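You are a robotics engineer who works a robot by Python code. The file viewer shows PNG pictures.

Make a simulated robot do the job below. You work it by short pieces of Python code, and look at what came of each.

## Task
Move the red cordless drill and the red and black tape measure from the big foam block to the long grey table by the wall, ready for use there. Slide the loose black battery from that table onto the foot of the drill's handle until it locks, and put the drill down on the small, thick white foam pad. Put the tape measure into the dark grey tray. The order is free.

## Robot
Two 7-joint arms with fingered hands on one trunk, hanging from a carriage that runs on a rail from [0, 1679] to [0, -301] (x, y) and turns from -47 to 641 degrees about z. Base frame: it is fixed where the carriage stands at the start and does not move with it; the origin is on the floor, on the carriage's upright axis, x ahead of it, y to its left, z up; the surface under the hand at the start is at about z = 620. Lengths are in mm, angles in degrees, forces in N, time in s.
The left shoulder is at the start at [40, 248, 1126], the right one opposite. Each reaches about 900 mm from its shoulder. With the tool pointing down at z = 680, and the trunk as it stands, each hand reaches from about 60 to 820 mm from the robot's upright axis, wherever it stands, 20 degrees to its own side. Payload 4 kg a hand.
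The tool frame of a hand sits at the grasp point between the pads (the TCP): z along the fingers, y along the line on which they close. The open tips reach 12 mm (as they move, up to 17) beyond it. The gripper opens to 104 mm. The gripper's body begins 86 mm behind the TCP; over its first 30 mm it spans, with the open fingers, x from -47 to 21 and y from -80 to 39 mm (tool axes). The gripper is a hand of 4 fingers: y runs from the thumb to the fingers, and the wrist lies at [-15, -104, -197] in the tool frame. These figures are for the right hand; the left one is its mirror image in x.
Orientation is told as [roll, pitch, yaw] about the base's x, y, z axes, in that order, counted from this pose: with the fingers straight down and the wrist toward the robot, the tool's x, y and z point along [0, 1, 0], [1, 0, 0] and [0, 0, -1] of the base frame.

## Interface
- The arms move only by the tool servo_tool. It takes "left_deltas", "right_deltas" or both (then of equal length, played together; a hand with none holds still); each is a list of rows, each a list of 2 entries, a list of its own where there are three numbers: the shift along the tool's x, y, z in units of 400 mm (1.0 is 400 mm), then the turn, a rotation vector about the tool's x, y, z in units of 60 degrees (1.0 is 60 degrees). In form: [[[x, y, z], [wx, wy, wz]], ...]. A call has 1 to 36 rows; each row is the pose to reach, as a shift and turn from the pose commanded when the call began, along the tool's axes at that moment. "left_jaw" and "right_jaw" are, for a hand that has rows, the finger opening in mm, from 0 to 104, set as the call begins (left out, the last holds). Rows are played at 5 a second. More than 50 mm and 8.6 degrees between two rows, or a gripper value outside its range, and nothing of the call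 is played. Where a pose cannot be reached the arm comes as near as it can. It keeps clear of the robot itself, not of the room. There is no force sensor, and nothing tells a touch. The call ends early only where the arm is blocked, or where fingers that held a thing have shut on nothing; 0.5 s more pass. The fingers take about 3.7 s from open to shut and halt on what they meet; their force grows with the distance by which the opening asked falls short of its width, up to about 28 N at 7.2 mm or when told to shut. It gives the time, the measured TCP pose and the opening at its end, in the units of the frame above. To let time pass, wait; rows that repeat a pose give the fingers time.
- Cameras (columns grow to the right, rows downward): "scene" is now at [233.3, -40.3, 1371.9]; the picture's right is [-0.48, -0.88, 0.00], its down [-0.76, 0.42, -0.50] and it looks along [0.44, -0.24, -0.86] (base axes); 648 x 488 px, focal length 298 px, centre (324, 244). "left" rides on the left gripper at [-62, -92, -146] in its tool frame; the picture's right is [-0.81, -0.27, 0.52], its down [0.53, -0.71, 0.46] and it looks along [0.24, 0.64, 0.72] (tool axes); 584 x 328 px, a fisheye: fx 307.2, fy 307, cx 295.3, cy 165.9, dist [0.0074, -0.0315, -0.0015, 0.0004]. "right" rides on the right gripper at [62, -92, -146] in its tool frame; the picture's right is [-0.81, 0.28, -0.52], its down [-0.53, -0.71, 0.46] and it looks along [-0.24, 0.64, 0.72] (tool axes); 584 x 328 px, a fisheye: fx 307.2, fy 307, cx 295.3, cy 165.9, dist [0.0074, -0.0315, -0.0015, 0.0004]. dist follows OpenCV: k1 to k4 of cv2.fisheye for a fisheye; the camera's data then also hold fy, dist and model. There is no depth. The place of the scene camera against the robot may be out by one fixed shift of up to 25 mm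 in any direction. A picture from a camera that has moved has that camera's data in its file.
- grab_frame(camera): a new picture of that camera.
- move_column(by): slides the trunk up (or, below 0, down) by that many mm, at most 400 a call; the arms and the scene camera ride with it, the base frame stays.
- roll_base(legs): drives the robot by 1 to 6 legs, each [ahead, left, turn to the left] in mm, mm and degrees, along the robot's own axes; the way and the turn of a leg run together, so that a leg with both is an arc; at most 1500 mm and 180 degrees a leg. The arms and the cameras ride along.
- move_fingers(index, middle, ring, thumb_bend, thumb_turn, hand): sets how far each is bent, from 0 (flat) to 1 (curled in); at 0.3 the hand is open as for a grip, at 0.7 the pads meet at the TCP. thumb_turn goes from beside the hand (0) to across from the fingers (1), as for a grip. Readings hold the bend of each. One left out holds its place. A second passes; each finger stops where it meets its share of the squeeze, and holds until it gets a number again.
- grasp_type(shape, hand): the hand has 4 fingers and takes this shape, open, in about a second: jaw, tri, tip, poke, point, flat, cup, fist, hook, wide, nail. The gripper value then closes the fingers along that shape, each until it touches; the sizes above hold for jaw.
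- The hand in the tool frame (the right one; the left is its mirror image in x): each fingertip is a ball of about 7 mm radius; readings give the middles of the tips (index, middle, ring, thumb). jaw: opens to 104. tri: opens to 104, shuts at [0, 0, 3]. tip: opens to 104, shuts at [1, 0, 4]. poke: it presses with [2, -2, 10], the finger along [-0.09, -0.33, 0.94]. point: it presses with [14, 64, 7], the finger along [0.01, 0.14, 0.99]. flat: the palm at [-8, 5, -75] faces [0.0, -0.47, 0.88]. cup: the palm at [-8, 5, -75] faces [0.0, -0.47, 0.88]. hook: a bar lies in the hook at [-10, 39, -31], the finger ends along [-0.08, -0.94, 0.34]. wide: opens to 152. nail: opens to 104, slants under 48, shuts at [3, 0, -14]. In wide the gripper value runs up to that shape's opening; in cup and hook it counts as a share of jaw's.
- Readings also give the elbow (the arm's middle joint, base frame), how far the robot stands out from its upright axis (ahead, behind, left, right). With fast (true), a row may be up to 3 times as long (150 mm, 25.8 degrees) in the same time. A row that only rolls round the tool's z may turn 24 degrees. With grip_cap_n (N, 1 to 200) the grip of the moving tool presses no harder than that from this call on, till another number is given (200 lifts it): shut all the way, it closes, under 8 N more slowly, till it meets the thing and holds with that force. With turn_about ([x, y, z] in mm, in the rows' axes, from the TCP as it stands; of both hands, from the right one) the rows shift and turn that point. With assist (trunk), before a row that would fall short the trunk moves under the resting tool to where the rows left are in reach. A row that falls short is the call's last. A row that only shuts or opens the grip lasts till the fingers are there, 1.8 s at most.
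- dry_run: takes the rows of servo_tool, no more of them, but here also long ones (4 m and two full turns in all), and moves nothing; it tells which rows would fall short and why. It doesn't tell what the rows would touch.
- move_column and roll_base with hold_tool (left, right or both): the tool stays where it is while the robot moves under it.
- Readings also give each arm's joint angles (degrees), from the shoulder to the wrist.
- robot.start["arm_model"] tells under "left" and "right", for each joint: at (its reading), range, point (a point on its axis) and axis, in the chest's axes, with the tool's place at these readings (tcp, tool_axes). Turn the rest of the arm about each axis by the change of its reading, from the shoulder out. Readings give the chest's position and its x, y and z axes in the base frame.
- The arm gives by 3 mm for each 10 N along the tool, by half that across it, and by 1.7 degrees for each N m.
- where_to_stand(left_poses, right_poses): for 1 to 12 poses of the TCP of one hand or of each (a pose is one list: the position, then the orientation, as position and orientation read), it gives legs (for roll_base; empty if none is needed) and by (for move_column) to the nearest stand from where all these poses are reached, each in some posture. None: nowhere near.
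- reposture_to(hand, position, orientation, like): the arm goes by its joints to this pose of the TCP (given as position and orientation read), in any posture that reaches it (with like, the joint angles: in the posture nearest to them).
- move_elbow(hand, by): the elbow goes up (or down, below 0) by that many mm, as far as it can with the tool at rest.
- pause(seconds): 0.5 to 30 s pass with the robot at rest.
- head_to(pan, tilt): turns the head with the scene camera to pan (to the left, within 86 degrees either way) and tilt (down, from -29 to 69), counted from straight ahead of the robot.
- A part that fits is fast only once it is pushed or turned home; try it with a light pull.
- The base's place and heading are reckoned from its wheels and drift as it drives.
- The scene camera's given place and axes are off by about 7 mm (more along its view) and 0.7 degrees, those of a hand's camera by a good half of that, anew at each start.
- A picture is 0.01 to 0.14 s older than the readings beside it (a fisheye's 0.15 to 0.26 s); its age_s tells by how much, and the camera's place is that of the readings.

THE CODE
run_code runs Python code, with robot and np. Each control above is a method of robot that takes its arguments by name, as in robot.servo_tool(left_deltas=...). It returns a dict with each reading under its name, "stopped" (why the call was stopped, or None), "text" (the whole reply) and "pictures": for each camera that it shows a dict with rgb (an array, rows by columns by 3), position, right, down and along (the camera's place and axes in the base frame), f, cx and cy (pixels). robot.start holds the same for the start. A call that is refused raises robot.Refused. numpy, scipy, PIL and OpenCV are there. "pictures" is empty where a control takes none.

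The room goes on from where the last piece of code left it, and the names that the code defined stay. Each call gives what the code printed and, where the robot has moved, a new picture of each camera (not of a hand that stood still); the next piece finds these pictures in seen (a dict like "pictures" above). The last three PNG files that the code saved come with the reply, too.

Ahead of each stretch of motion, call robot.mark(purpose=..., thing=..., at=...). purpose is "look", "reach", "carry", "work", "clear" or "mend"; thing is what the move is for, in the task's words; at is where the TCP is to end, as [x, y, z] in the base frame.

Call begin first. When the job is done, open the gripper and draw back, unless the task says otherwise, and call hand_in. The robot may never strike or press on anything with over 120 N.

Request:
begin()

```text
The code runs in /workdir/runs/start0.
t: 0.0
left_position: [536.7, 376.2, 1205.9]
left_orientation: [0.0, 0.0, 0.0]
left_opening: 103.8
left_shape: jaw
left_bend: [0.3, 0.3, 0.3, 0.3, 0.97]
left_fingertips: [[-5.3, 59.2, 3.1], [11.4, 58.3, 4.2], [28.8, 59.7, 0.3], [0.2, -59.3, 2.9]]
left_joint angles: [100.1, 63.5, -58.0, 95.5, 79.0, -98.5, 28.0]
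left_elbow: [203.4, 527.6, 1168.8]
right_position: [367.4, -469.3, 1217.4]
right_orientation: [0.0, 0.0, -0.1]
right_opening: 103.7
right_shape: jaw
right_bend: [0.3, 0.3, 0.3, 0.3, 0.97]
right_fingertips: [[5.8, 58.1, 2.7], [-10.9, 58.2, 4.0], [-28.9, 59.4, -0.5], [0.3, -59.1, 2.3]]
right_joint angles: [46.3, 117.3, -11.5, 110.9, 115.0, -79.8, 13.6]
right_elbow: [-41.7, -538.7, 1249.1]
trunk travel left (down, up): [-248.0, 515.0]
robot x, y, heading: [-0.4, 1.7, 0.1]
stands out: [613.0, 114.0, 603.0, 614.0]
chest position: [0.5, 0.4, 1125.6]
chest axes: [[1.0, 0.0, 0.0], [0.0, 1.0, 0.0], [0.0, 0.0, 1.0]]
head pan, tilt: [-28.8, 59.8]
at 0 s; pictures: scene, right, left
```

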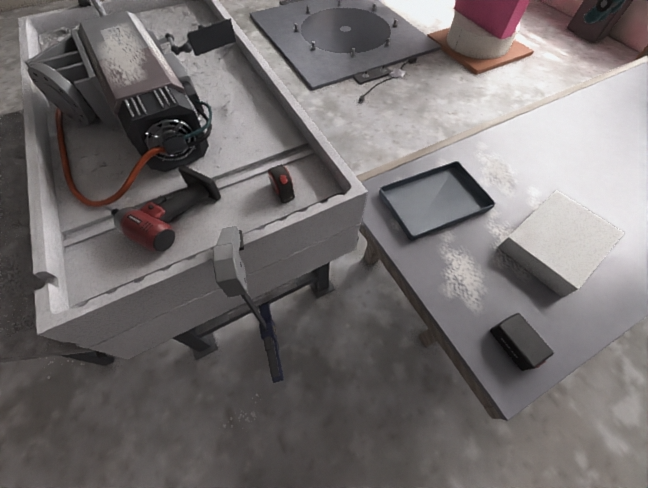

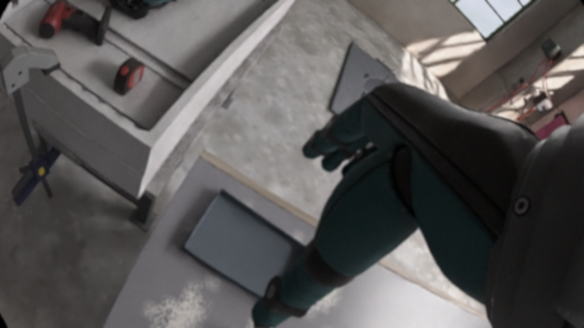

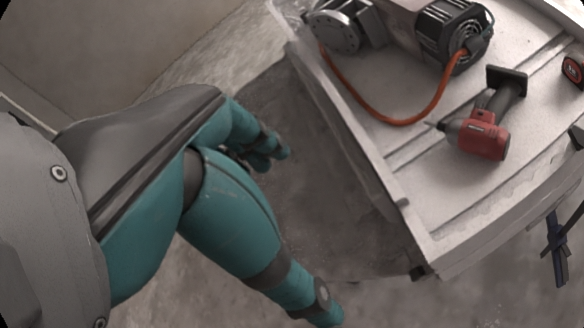

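```python
import cv2, json
from PIL import Image
S=robot.start
print(S.keys())
for k,p in S['pictures'].items():
    print(k,{a:(b if a!='rgb' else b.shape) for a,b in p.items()})
print(json.dumps(S['arm_model'],default=str)[:4000])
def crop(p,box,s=4,name='c.png'):
    im=Image.fromarray(p['rgb']).crop(box)
    im=im.resize((im.width*s,im.height*s),Image.BICUBIC); im.save(name)
P0=S['pictures']
crop(P0['scene'],(90,140,330,300),4,'a.png')
crop(P0['scene'],(360,140,648,430),4,'b.png')
crop(P0['left'],(400,30,584,200),5,'c.png')
```

```text
dict_keys(['stopped', 'text', 't', 'left_position', 'left_orientation', 'left_opening', 'left_shape', 'left_bend', 'left_fingertips', 'left_joint angles', 'left_elbow', 'right_position', 'right_orientation', 'right_opening', 'right_shape', 'right_bend', 'right_fingertips', 'right_joint angles', 'right_elbow', 'trunk travel left (down, up)', 'robot x, y, heading', 'stands out', 'chest position', 'chest axes', 'head pan, tilt', 'pictures', 'arm_model'])
scene {'position': array([ 233.3,  -40.3, 1371.9]), 'right': array([-0.4816, -0.8764,  0.    ]), 'down': array([-0.7571,  0.4161, -0.5036]), 'along': array([ 0.4414, -0.2426, -0.8639]), 'f': 297.9, 'cx': 324.0, 'cy': 244.0, 'age_s': 0.031, 'rgb': (488, 648, 3)}
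right {'position': array([ 275.2, -406.7, 1363.6]), 'right': array([ 0.2756, -0.8104,  0.5172]), 'down': array([-0.7131, -0.533 , -0.4553]), 'along': array([ 0.6446, -0.2433, -0.7248]), 'f': 307.2, 'cx': 295.3, 'cy': 165.9, 'fy': 307.0, 'dist': array([ 0.0074, -0.0315, -0.0015,  0.0004]), 'model': 'fisheye', 'age_s': 0.237, 'rgb': (328, 584, 3)}
left {'position': array([ 444.4,  313. , 1352.6]), 'right': array([-0.2759, -0.8109, -0.5161]), 'down': array([-0.7141,  0.5323, -0.4547]), 'along': array([ 0.6435,  0.2431, -0.7259]), 'f': 307.2, 'cx': 295.3, 'cy': 165.9, 'fy': 307.0, 'dist': array([ 0.0074, -0.0315, -0.0015,  0.0004]), 'model': 'fisheye', 'age_s': 0.21, 'rgb': (328, 584, 3)}
{"left": {"at": [100.1, 63.46, -58.02, 95.51, 79.01, -98.5, 27.97], "range": [[-66.0, 170.0], [-23.0, 147.0], [-147.0, 147.0], [2.0, 144.0], [-164.0, 164.0], [-115.0, 115.0], [-172.0, 172.0]], "point": [[40.0, 176.5, 0.0], [40.0, 248.3, 0.0], [82.8, 335.4, 7.6], [202.8, 526.9, 45.6], [286.7, 501.1, 122.3], [432.3, 390.4, 276.2], [465.4, 390.4, 232.3]], "axis": [[0.0, -1.0, 0.0], [-0.1753, 0.0, 0.9845], [-0.4399, -0.8946, -0.0783], [0.6152, -0.2366, -0.752], [-0.609, 0.4632, -0.6439], [-0.3742, -0.8836, -0.2817], [-0.6017, 0.0002, 0.7987]], "slides": [false, false, false, false, false, false, false], "tcp": [536.7, 375.3, 79.0], "tool_axes": [[-0.0004, 1.0, -0.0006], [1.0, 0.0004, -0.0001], [-0.0001, -0.0006, -1.0]]}, "right": {"at": [46.31, 117.28, -11.52, 110.87, 115.05, -79.83, 13.58], "range": [[-66.0, 170.0], [-23.0, 147.0], [-147.0, 147.0], [2.0, 144.0], [-164.0, 164.0], [-115.0, 115.0], [-172.0, 172.0]], "point": [[40.0, -176.5, 0.0], [40.0, -248.3, 0.0], [7.7, -334.8, 30.8], [-42.8, -539.5, 120.8], [54.4, -540.0, 185.2], [262.5, -484.8, 289.1], [295.6, -484.8, 245.2]], "axis": [[0.0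, -1.0, 0.0], [-0.6908, 0.0, -0.7231], [-0.3315, -0.8887, 0.3167], [-0.4918, 0.4492, 0.7459], [0.8704, 0.2311, 0.4347], [0.1875, -0.972, 0.1414], [0.6018, -0.0001, -0.7987]], "slides": [false, false, false, false, false, false, false], "tcp": [366.9, -469.8, 91.8], "tool_axes": [[0.0, 1.0, -0.0001], [1.0, 0.0, -0.0001], [-0.0001, -0.0001, -1.0]]}}
at 0 s; pictures: a.png, b.png, c.png
```

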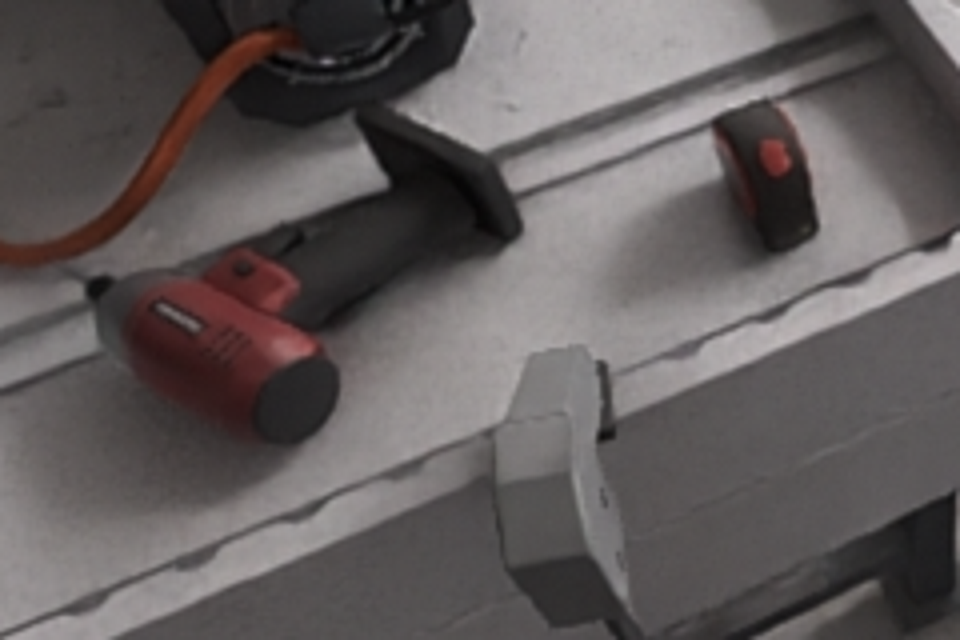

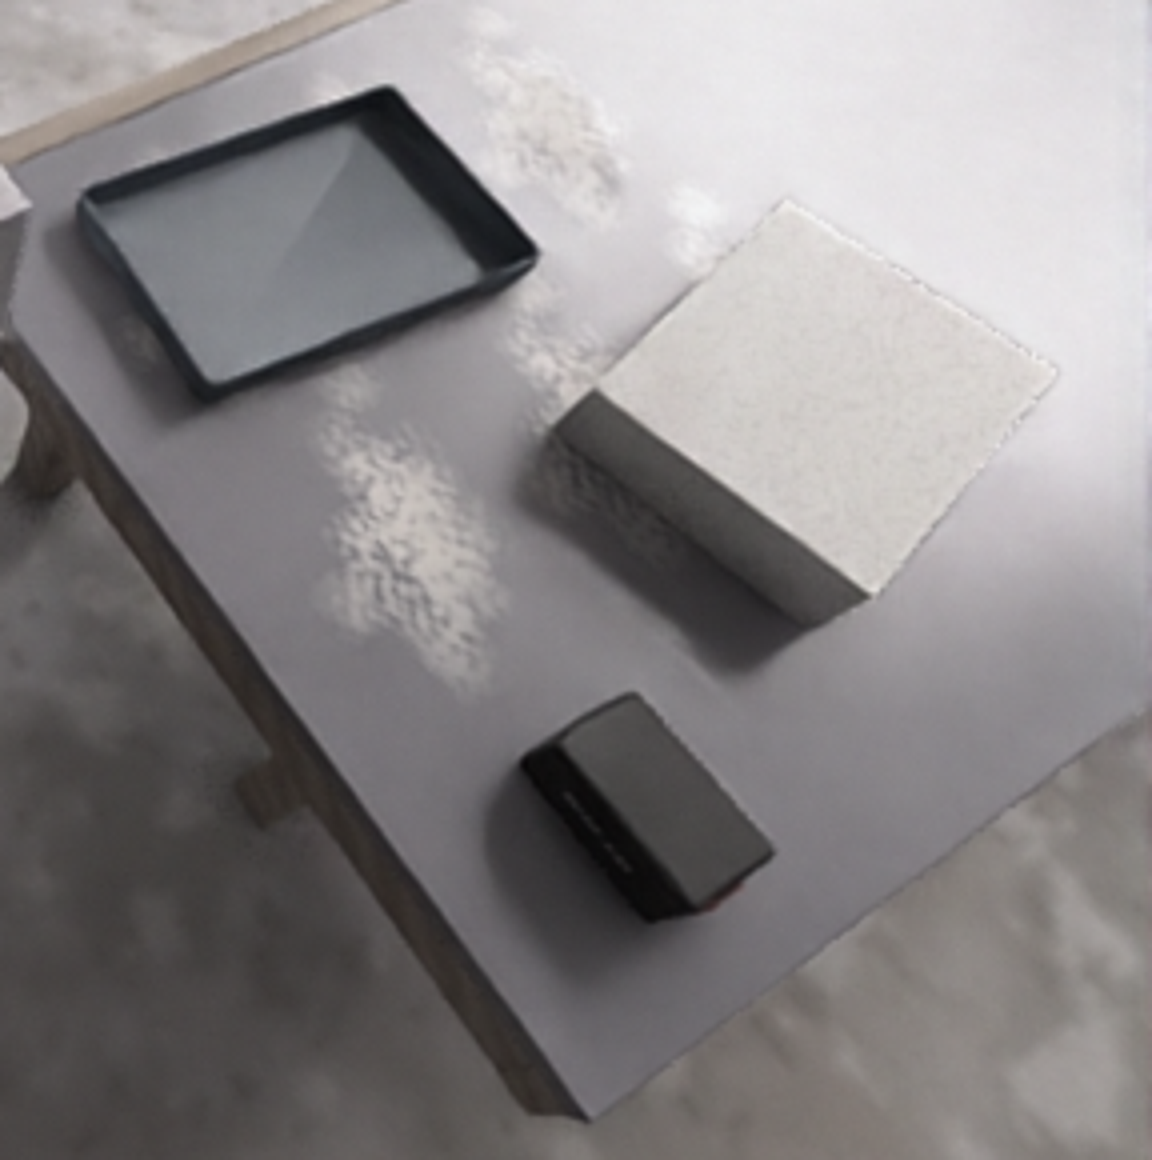

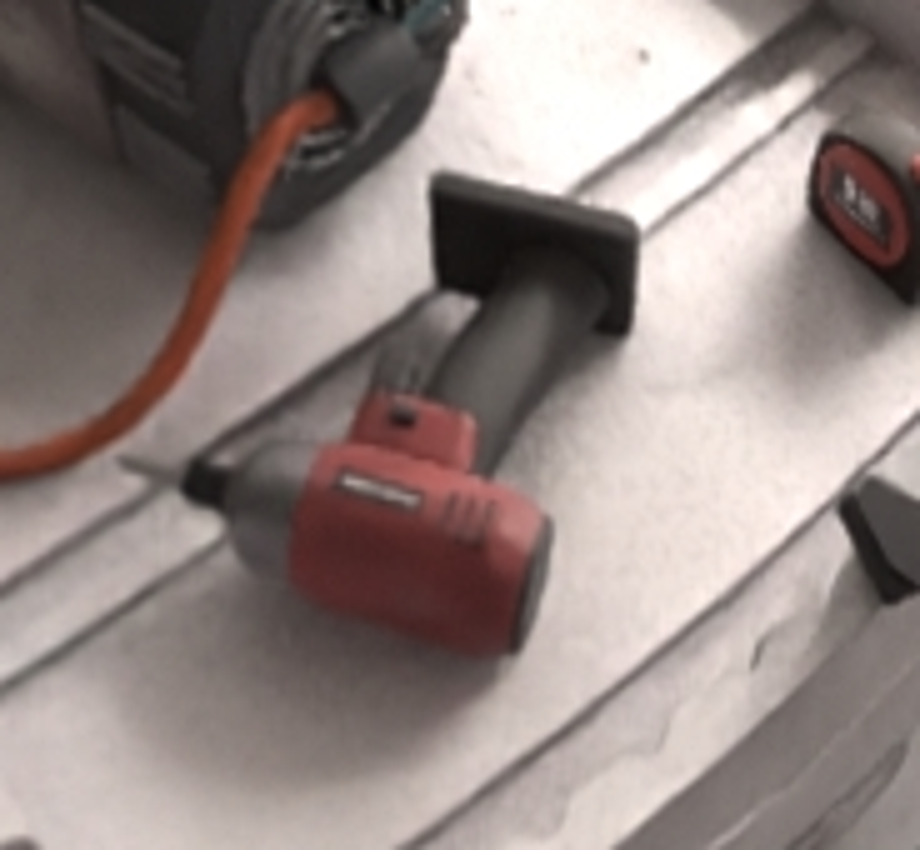

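```python
from scipy.spatial.transform import Rotation as Rot
np.set_printoptions(precision=1,suppress=True)
def ray(p,u,v):
    if p.get('model')=='fisheye':
        K=np.array([[p['f'],0,p['cx']],[0,p['fy'],p['cy']],[0,0,1.]])
        x,y=cv2.fisheye.undistortPoints(np.array([[[u,v]]],float),K,np.array(p['dist'],float))[0,0]
    else:
        x,y=(u-p['cx'])/p['f'],(v-p['cy'])/p['f']
    d=x*p['right']+y*p['down']+p['along']
    return np.array(p['position'],float),d/np.linalg.norm(d)
def proj(p,X):
    X=np.atleast_2d(np.array(X,float))-p['position']
    c=np.stack([X@p['right'],X@p['down'],X@p['along']],1)
    if p.get('model')=='fisheye':
        r=np.hypot(c[:,0],c[:,1]); th=np.arctan2(r,c[:,2]); k=p['dist']
        td=th*(1+k[0]*th**2+k[1]*th**4+k[2]*th**6+k[3]*th**8)
        s=td/np.maximum(r,1e-9)
        return np.stack([p['cx']+p['f']*s*c[:,0],p['cy']+p['fy']*s*c[:,1]],1)
    return np.stack([p['cx']+p['f']*c[:,0]/c[:,2],p['cy']+p['f']*c[:,1]/c[:,2]],1)
def onz(p,u,v,z):
    o,d=ray(p,u,v); return o+d*(z-o[2])/d[2]
def tri(*obs):
    A=np.zeros((3,3));b=np.zeros(3);rs=[]
    for p,u,v in obs:
        o,d=ray(p,u,v);M=np.eye(3)-np.outer(d,d);A+=M;b+=M@o;rs.append((o,M))
    X=np.linalg.solve(A,b)
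    return X,np.array([np.linalg.norm(M@(X-o)) for o,M in rs])
from PIL import ImageDraw
def gcrop(p,box,s=6,name='c.png',step=10,pts=None,gain=1.0,gamma=1.0):
    a=p['rgb'] if isinstance(p,dict) else p
    a=np.clip(255*(a/255.*gain)**gamma,0,255).astype(np.uint8)
    im=Image.fromarray(a).crop(box)
    im=im.resize((im.width*s,im.height*s),Image.BICUBIC)
    d=ImageDraw.Draw(im)
    if step:
        for u in range((box[0]//step+1)*step,box[2],step):
            X=(u-box[0]+.5)*s; d.line([(X,0),(X,8)],fill=(255,255,0)); d.text((X+2,8),str(u),fill=(255,255,0))
            for v in range((box[1]//step+1)*step,box[3],step):
                Y=(v-box[1]+.5)*s; d.ellipse([X-1,Y-1,X+1,Y+1],fill=(255,255,0))
        for v in range((box[1]//step+1)*step,box[3],step):
            Y=(v-box[1]+.5)*s; d.line([(0,Y),(8,Y)],fill=(255,255,0)); d.text((10,Y-4),str(v),fill=(255,255,0))
    if pts is not None:
        for L in pts:
            q=proj(p,L); q=[((u-box[0]+.5)*s,(v-box[1]+.5)*s) for u,v in q]
            if len(q)==1: X,Y=q[0]; d.ellipse([X-3,Y-3,X+3,Y+3],outline=(0,255,0))
            else: d.line(q,fill=(0,255,0))
    im.save(name)
def avg(cam,n=6):
    ps=[robot.grab_frame(camera=cam)['pictures'][cam] for i in range(n)]
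    p=dict(ps[-1]); p['rgb']=np.mean([q['rgb'].astype(float) for q in ps],0); return p
A0={c:avg(c) for c in ['scene','left','right']}
gcrop(A0['right'],(0,0,170,130),7,'a.png',gamma=.7)
gcrop(A0['scene'],(95,150,310,290),6,'b.png',gamma=.7)
gcrop(A0['left'],(410,40,584,180),7,'c.png',gamma=.7)
```

```text
at 0 s; pictures: a.png, b.png, c.png
```

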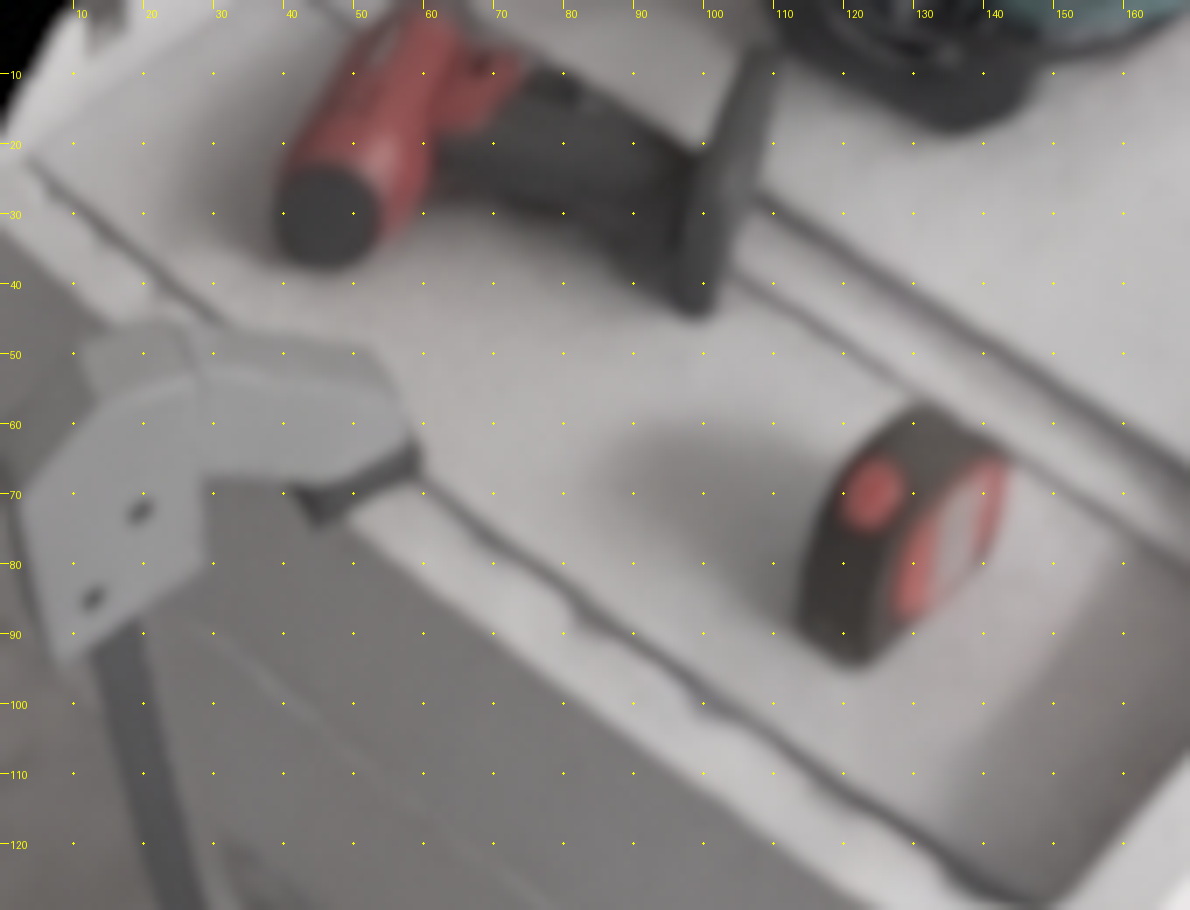

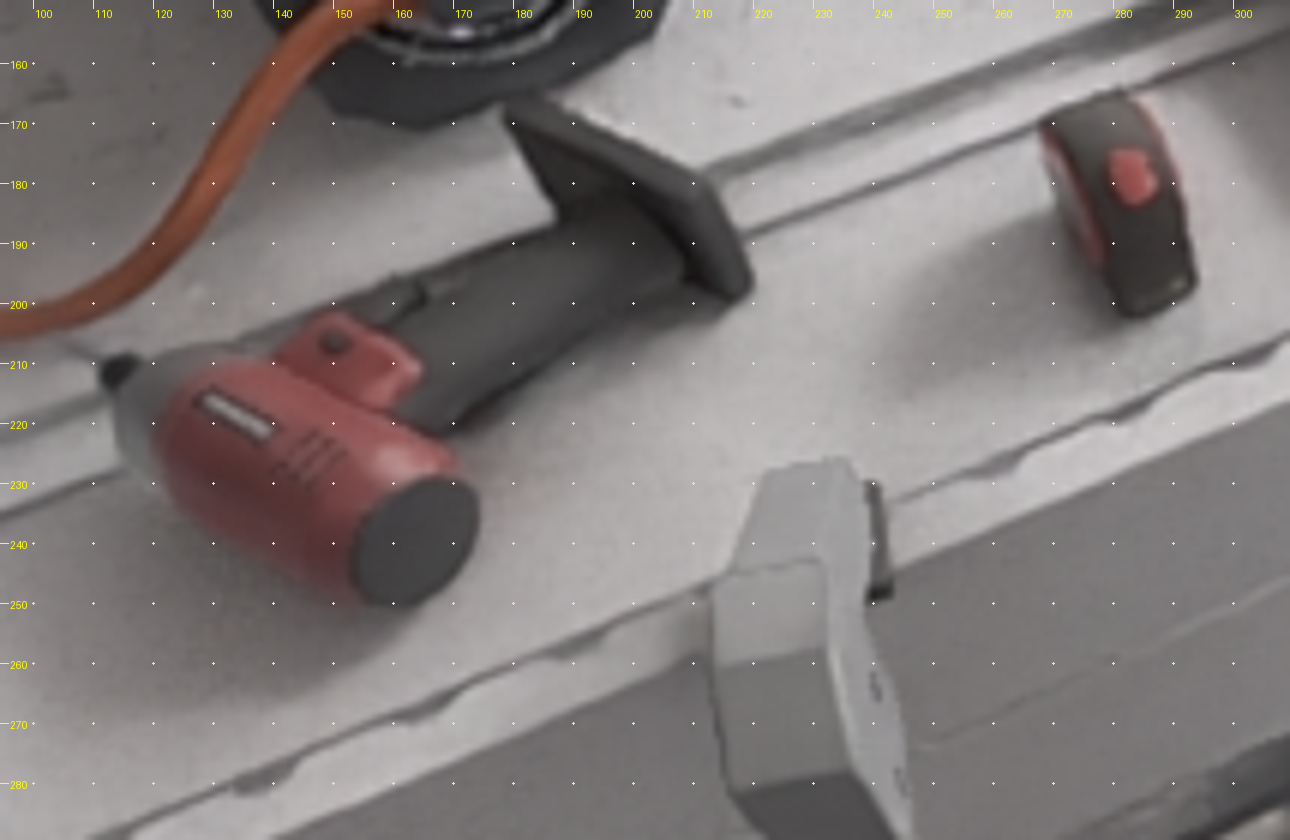

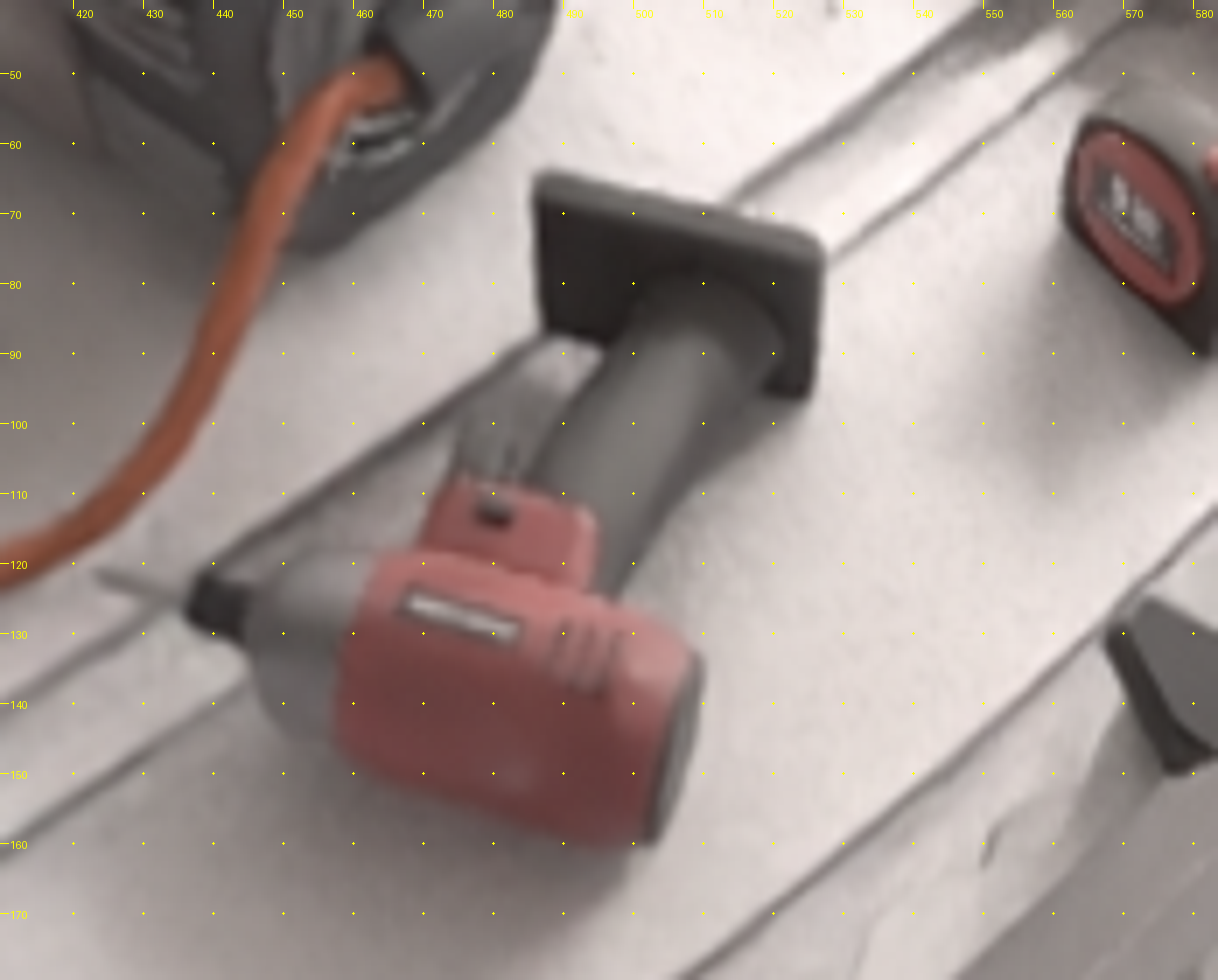

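```python
s,l,r=A0['scene'],A0['left'],A0['right']
def show(n,*o):
    X,e=tri(*o); print(n,X,e)
    return X
show('dirbutton s l',(s,150.3,206.3),(l,480,112))
show('dirbutton l r',(l,480,112),(r,68.5,8.5))
show('dirbutton s r',(s,150.3,206.3),(r,68.5,8.5))
show('rear cap s r',(s,163.7,239.5),(r,46,30.5))
show('rear cap s l',(s,163.7,239.5),(l,506,146))
show('rear cap l r',(r,46,30.5),(l,506,146))
show('foot front top',(s,178,168),(l,486,66))
show('foot front top',(s,181,166),(l,487,65),(r,108,6))
show('foot rear top',(s,211,180),(l,526,74),(r,101,26))
show('foot rear bot',(s,217,199),(l,524,96),(r,98,44))
show('bit',(s,104,206),(l,423,121.5))
show('tape button',(s,283.3,179),(r,124,70))
show('tape button',(s,283.3,179),(r,124,70),(l,585,63))
show('label',(s,133.7,218.7),(l,475.5,127.7))
gcrop(r,(100,130,400,328),4,'a.png',gamma=.7)
gcrop(s,(340,140,520,260),6,'b.png',gamma=.7)
gcrop(s,(475,300,565,385),12,'c.png',gamma=.5)
```

```text
dirbutton s l [743.6  97.9 865.1] [6. 6.]
dirbutton l r [724.4 110.8 884.8] [0.9 0.9]
dirbutton s r [700.9  83.3 911.6] [2.1 2.1]
rear cap s r [630.2  84.3 890.1] [2.8 2.8]
rear cap s l [663.3  97.9 847.1] [5.5 5.5]
rear cap l r [648.6 109.5 864.1] [2.2 2.2]
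foot front top [815.6  15.4 875.1] [4. 4.]
foot front top [795.   18.9 895.7] [14.7  8.2  8.9]
foot rear top [725.2 -27.2 895.8] [13.1  7.5  8.1]
foot rear bot [725.7 -22.2 835.5] [12.1  7.1  6.5]
bit [816.4 193.9 841.8] [6.9 6.9]
tape button [ 636.7 -168.7  918.5] [0.7 0.7]
tape button [ 656.  -164.1  897.7] [10.3  7.1  6.8]
label [715.7 131.3 876.7] [6.4 6.4]
at 0 s; pictures: a.png, b.png, c.png
```

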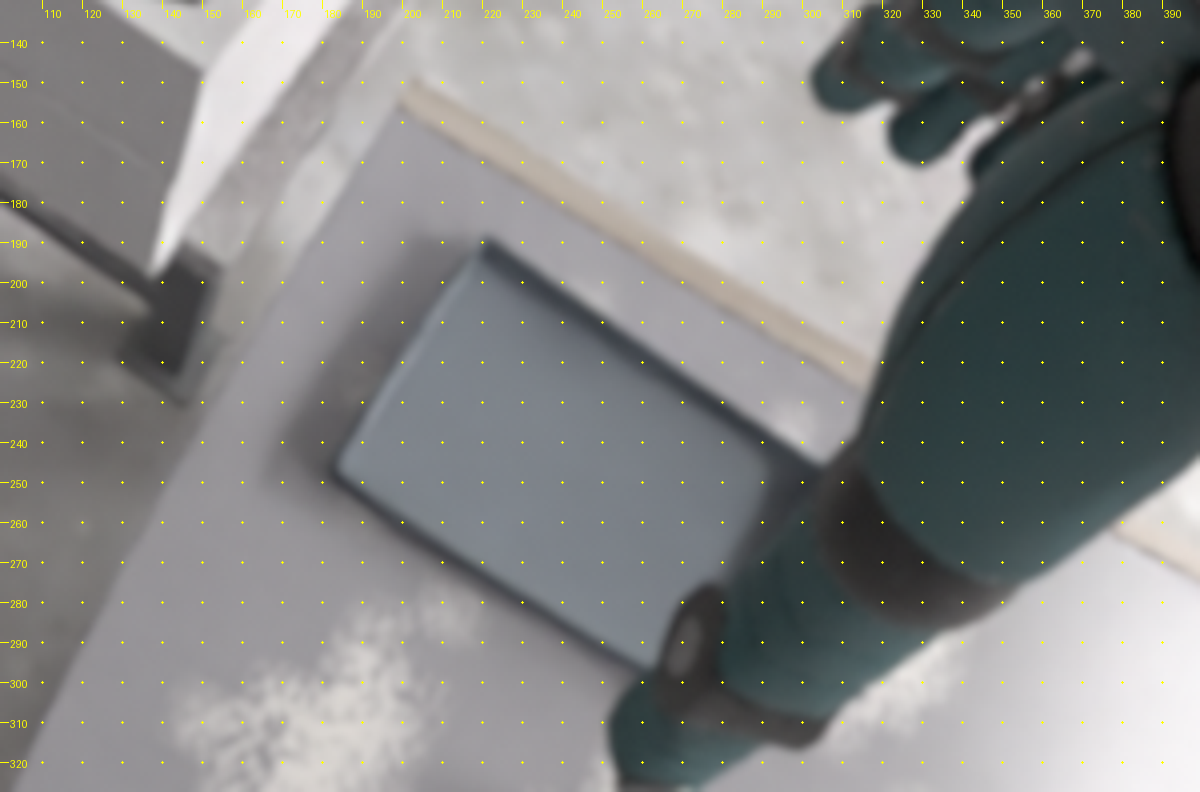

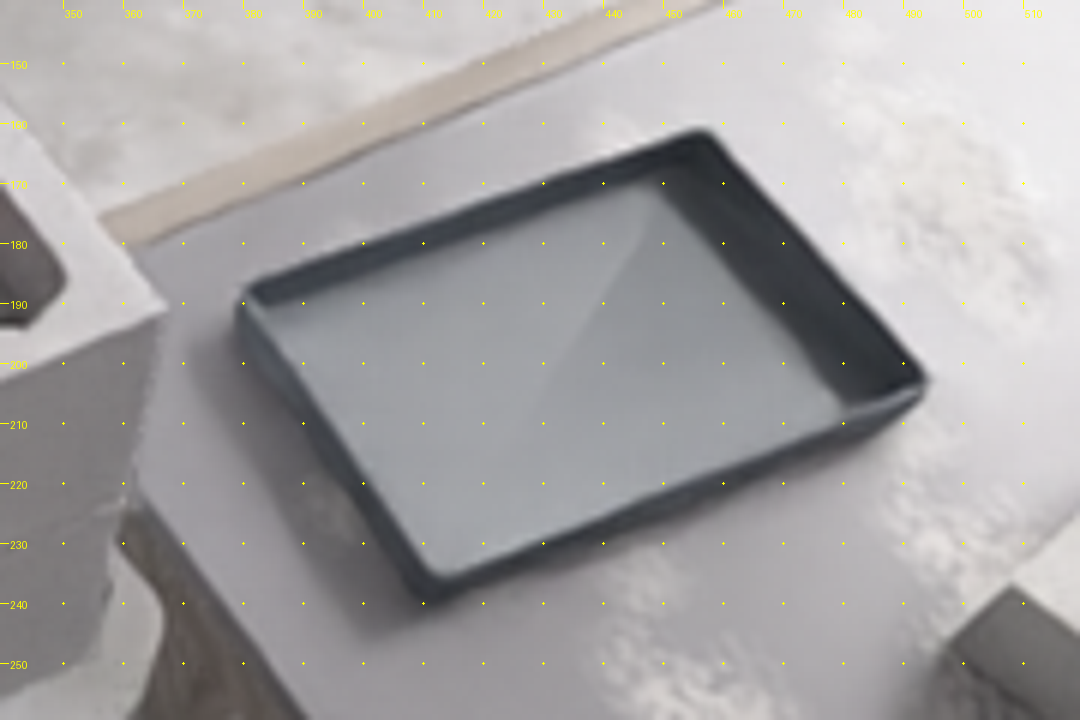

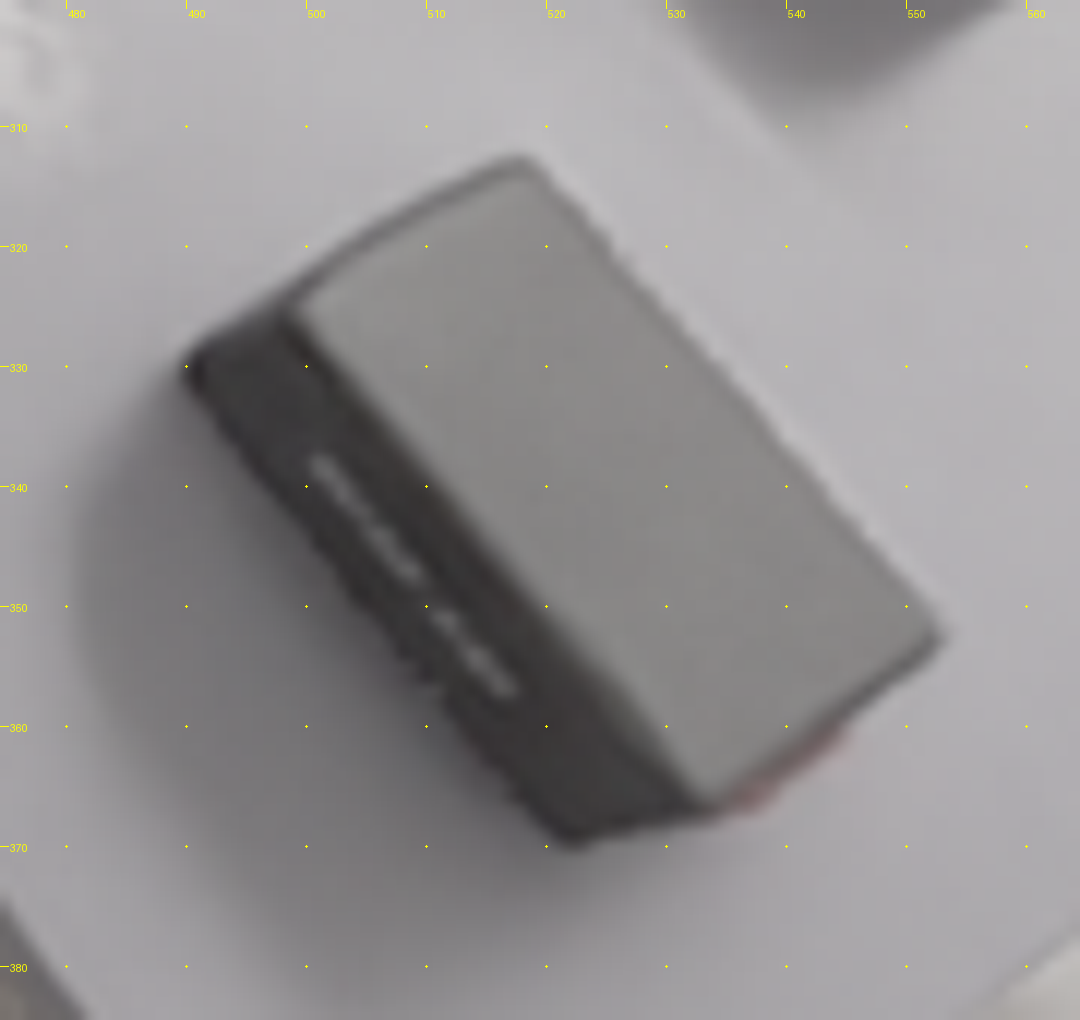

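```python
gcrop(l,(380,110,584,328),5,'a.png',gamma=.7)
gcrop(r,(0,30,200,240),5,'b.png',gamma=.7)
gcrop(s,(170,170,380,400),5,'c.png',gamma=.6)
```

```text
at 0 s; pictures: a.png, b.png, c.png
```

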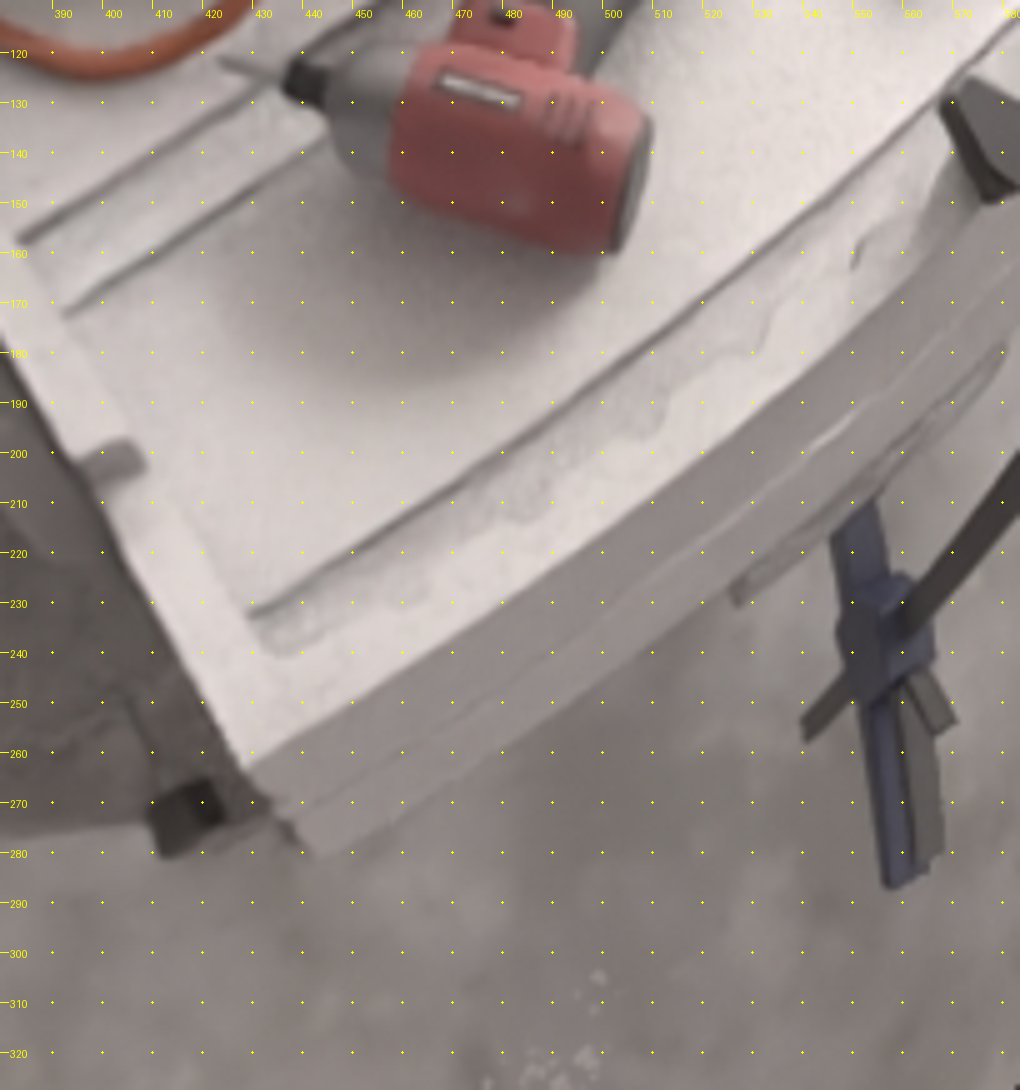

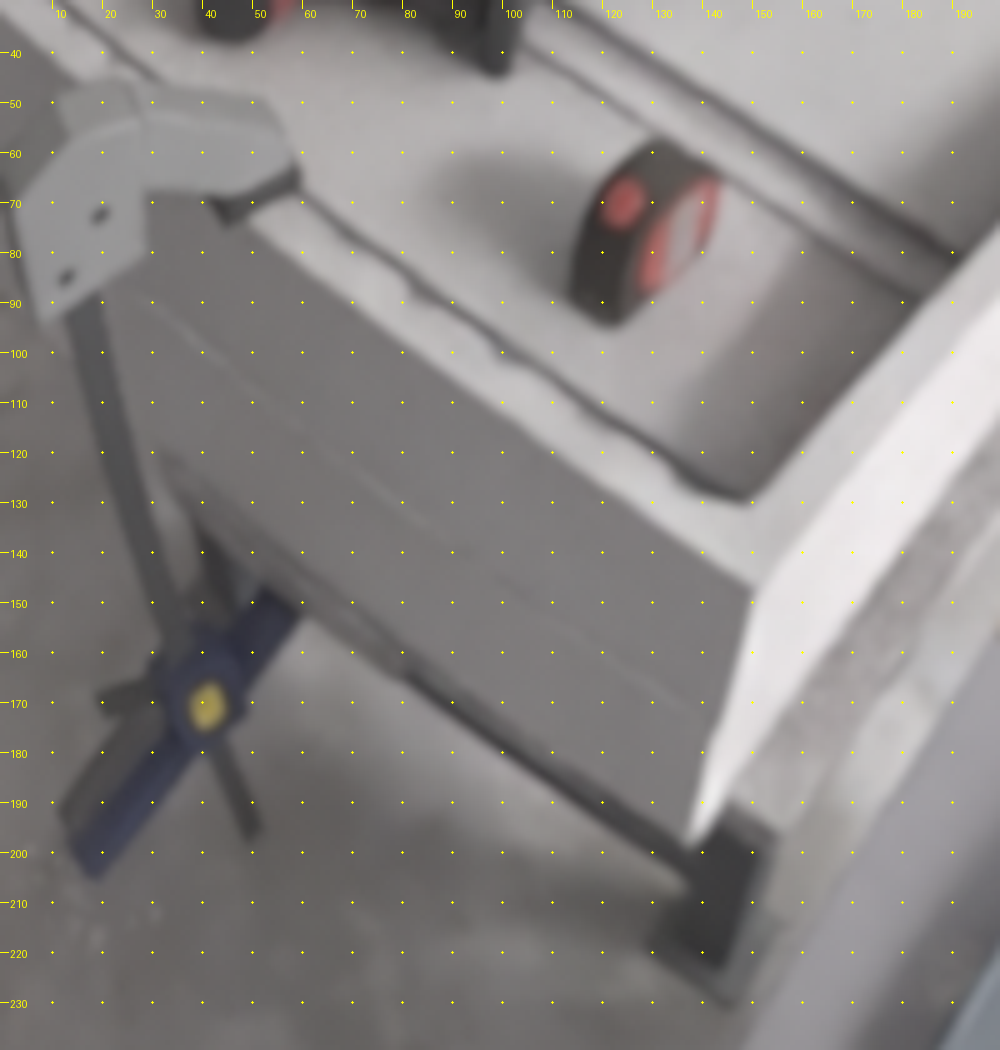

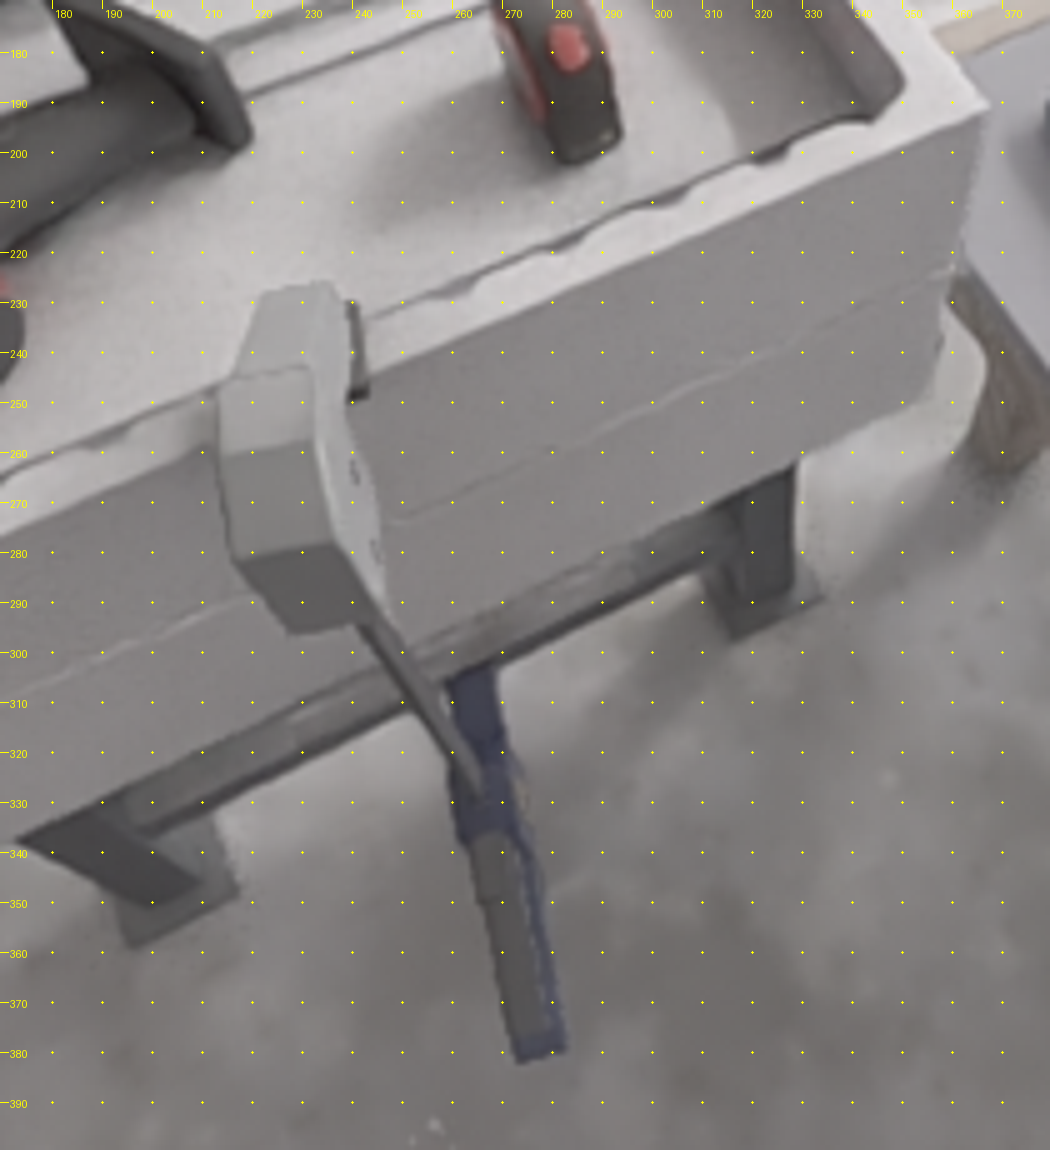

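```python
from scipy.optimize import least_squares
gcrop(s,(10,220,130,380),6,'a.png',gamma=.7)
CAL={c:np.zeros(6) for c in ['scene','left','right']}
def cal(p,x):
    R=np.stack([p['right'],p['down'],p['along']],1)
    R2=R@Rot.from_rotvec(np.radians(x[3:6])).as_matrix()
    q=dict(p); q['position']=p['position']+R@x[:3]; q['right'],q['down'],q['along']=R2.T
    return q
PIC={'s0':('scene',s),'l0':('left',l),'r0':('right',r)}
OBS={
 'dirbtn':[('s0',150.3,206.3),('l0',480,112),('r0',68.5,8.5)],
 'cap':[('s0',163.7,239.5),('r0',46,30.5),('l0',506.5,146)],
 'tapebtn':[('s0',283.3,179),('r0',124,70)],
 'label':[('s0',133.7,218.7),('l0',475.5,127.7)],
 'bit':[('s0',104,206),('l0',423,121.5)],
 'blockR':[('s0',367,190.7),('r0',151,147)],
 'blockRb':[('s0',355.5,248.5),('r0',137.5,199.5)],
 'screw1':[('s0',240.5,264),('r0',19.6,72.7)],
 'screw2':[('s0',244.5,280),('r0',12.8,85)],
 'clampend':[('s0',278,381),('r0',17,205),('l0',559,287)],
 'footplate':[('s0',334.5,289),('r0',146,231)],
 'tray1':[('s0',380,187.5),('r0',221,189)],
 'tray2':[('s0',412,236.5),('r0',183,247)],
 'blockL':[('s0',37,334),('l0',428,263.5)],
}
def BA(OBS,verbose=True,extra=None):
    names=list(OBS); cams=['scene','left','right']
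    X0=[tri(*[(cal(PIC[k][1],CAL[PIC[k][0]]),u,v) for k,u,v in OBS[n]])[0] for n in names]
    x0=np.concatenate([CAL[c] for c in cams]+X0)
    sig=np.array([13,13,15,.5,.5,.5]+[3,3,3,.3,.3,.3]*2)
    def f(x):
        C={c:x[6*i:6*i+6] for i,c in enumerate(cams)}
        P={k:cal(p,C[c]) for k,(c,p) in PIC.items()}
        res=[x[:18]/sig]; XX={}
        for i,n in enumerate(names):
            X=x[18+3*i:21+3*i]; XX[n]=X
            for k,u,v in OBS[n]: res.append((proj(P[k],X)[0]-[u,v])/0.8)
        if extra: res.append(extra(P,XX))
        return np.concatenate(res)
    o=least_squares(f,x0,loss='soft_l1')
    for i,c in enumerate(cams): CAL[c]=o.x[6*i:6*i+6]; print(c,np.round(CAL[c],2).tolist())
    out={n:o.x[18+3*i:21+3*i] for i,n in enumerate(names)}
    if verbose:
        for n in names: print(n,out[n],[np.round(proj(cal(PIC[k][1],CAL[PIC[k][0]]),out[n])[0]-[u,v],1).tolist() for k,u,v in OBS[n]])
    return out
X=BA(OBS)
```

```text
scene [-10.71, 5.64, -8.99, -0.22, -0.07, -0.66]
left [0.46, 0.1, 0.1, 0.07, -0.01, 0.03]
right [0.42, -0.14, 0.08, -0.0, 0.04, 0.11]
dirbtn [725.5 109.9 885. ] [[-0.2, 0.1], [0.1, -0.1], [0.1, 0.1]]
cap [648.9 108.8 865.6] [[0.2, -0.2], [0.3, -0.5], [0.1, 0.5]]
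tapebtn [ 654.3 -158.2  897.7] [[-0.0, -0.0], [-0.0, 0.0]]
label [699.  141.8 895.5] [[-0.0, 0.2], [-0.0, -0.2]]
bit [793.1 202.1 864.3] [[-0.0, 0.1], [-0.0, -0.1]]
blockR [ 551.9 -305.1  885.5] [[-0.0, -0.1], [-0.0, 0.1]]
blockRb [ 549.8 -303.9  635.8] [[0.1, 0.2], [0.1, -0.2]]
screw1 [488.3  -9.3 929.8] [[-0.0, -0.0], [-0.0, 0.0]]
screw2 [468.8  -3.9 909.9] [[-0.2, -0.3], [-0.2, 0.3]]
clampend [365.2  43.7 448.8] [[0.2, 0.2], [-0.0, -0.2], [-0.1, -0.2]]
footplate [ 670.8 -326.    30.5] [[-0.2, -0.3], [-0.1, 0.3]]
tray1 [ 688.3 -473.6  663.2] [[0.1, 0.1], [0.1, -0.1]]
tray2 [ 499.7 -458.1  656.4] [[-0.0, -0.0], [-0.0, 0.0]]
blockL [553.2 330.3 879.1] [[-0.0, 0.1], [0.0, -0.1]]
at 0 s; pictures: a.png
```

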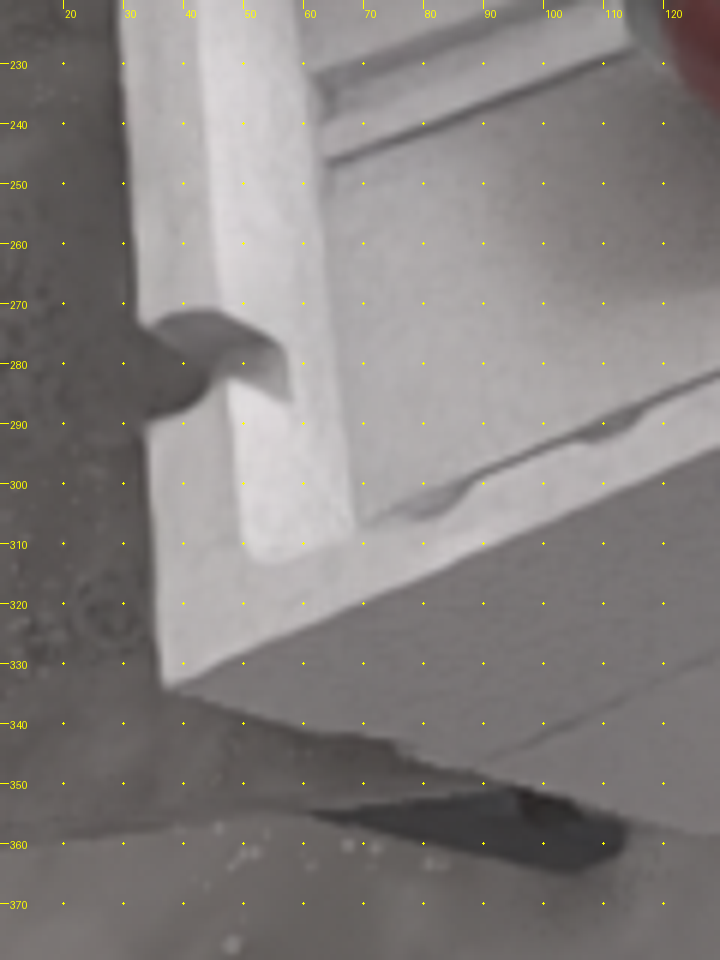

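```python
sc,lc,rc=cal(s,CAL['scene']),cal(l,CAL['left']),cal(r,CAL['right'])
print(sc['position'])
for n,u,v,z in [('table corner',507,420,625),('table edge',367,227,625),('table near edge',647,318,625),
 ('tray1',380,187.5,660),('tray2',412,236.5,660),('tray3',494,203,660),('tray4',457,161,660),
 ('padb1',497,248,625),('padb2',563,297,625),
 ('batb1',489.5,330,625),('batb2',522,370.5,625)]:
    print(n,onz(sc,u,v,z))
def vert(p,b,t,z):
    B=onz(p,*b,z); o,d=ray(p,*t); k=((B-o)[:2]@d[:2])/(d[:2]@d[:2]); return B,o+k*d
print(vert(sc,(497,248),(508,237),625),vert(sc,(563,297),(578.5,289),625))
print(vert(sc,(489.5,330),(498,325),625),vert(sc,(522,370.5),(533,367),625))
for u,v in [(508,237),(578.5,289),(625,233),(556,190)]: print('pad',onz(sc,u,v,690))
for u,v in [(498,325),(533,367),(553.5,352),(518,312)]: print('bat',onz(sc,u,v,668))
show('foot front top',(sc,178.5,168),(lc,486,67))
show('foot front top2',(sc,184,164.5),(lc,487.5,64))
show('foot rear top',(sc,208,183),(lc,526,76))
show('foot rear top2',(sc,213,179),(lc,526.5,73))
show('foot rear bot',(sc,215.5,199.5),(lc,524.5,96))
show('foot rear bot2',(sc,220,197),(rc,101,44))
show('chuck',(sc,112,211.5),(lc,437,125))
gcrop(s,(250,150,310,215),14,'a.png',gamma=.7,step=5)
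gcrop(s,(480,175,648,310),6,'b.png',gamma=1.5)
```

```text
[ 230.2  -26.4 1376.8]
table corner [  33.7 -377.5  625. ]
table edge [ 602.6 -377.2  625. ]
table near edge [  29.4 -861.9  625. ]
tray1 [ 691.1 -475.8  660. ]
tray2 [ 498.4 -456.   660. ]
tray3 [ 478.  -747.4  660. ]
tray4 [ 666.6 -765.5  660. ]
padb1 [ 363.7 -671.5  625. ]
padb2 [ 170.2 -717.9  625. ]
batb1 [ 197.3 -483.1  625. ]
batb2 [  90.7 -483.   625. ]
(array([ 363.7, -671.5,  625. ]), array([ 364.4, -671.4,  685.4])) (array([ 170.2, -717.9,  625. ]), array([ 170.8, -717.9,  680.9]))
(array([ 197.3, -483.1,  625. ]), array([ 198.5, -483.2,  668.2])) (array([  90.7, -483. ,  625. ]), array([  92.5, -483.6,  668.8]))
pad [ 363.5 -667.   690. ]
pad [ 171.6 -708.9  690. ]
pad [ 222.  -960.2  690. ]
pad [ 416.9 -916.8  690. ]
bat [ 198.5 -483.4  668. ]
bat [  92.3 -484.1  668. ]
bat [  93.  -550.4  668. ]
bat [ 198.9 -549.6  668. ]
foot front top [796.   30.4 892.1] [0.1 0.1]
foot front top2 [805.6  17.8 886.6] [1.2 1.2]
foot rear top [721.5 -14.3 895.9] [1.1 1.1]
foot rear top2 [731.2 -26.5 890.2] [0.4 0.4]
foot rear bot [721.9 -12.7 839.4] [0.1 0.1]
foot rear bot2 [727.4 -23.9 837.8] [1.5 1.5]
chuck [764.1 186.8 870.3] [0.1 0.1]
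at 0 s; pictures: a.png, b.png
```

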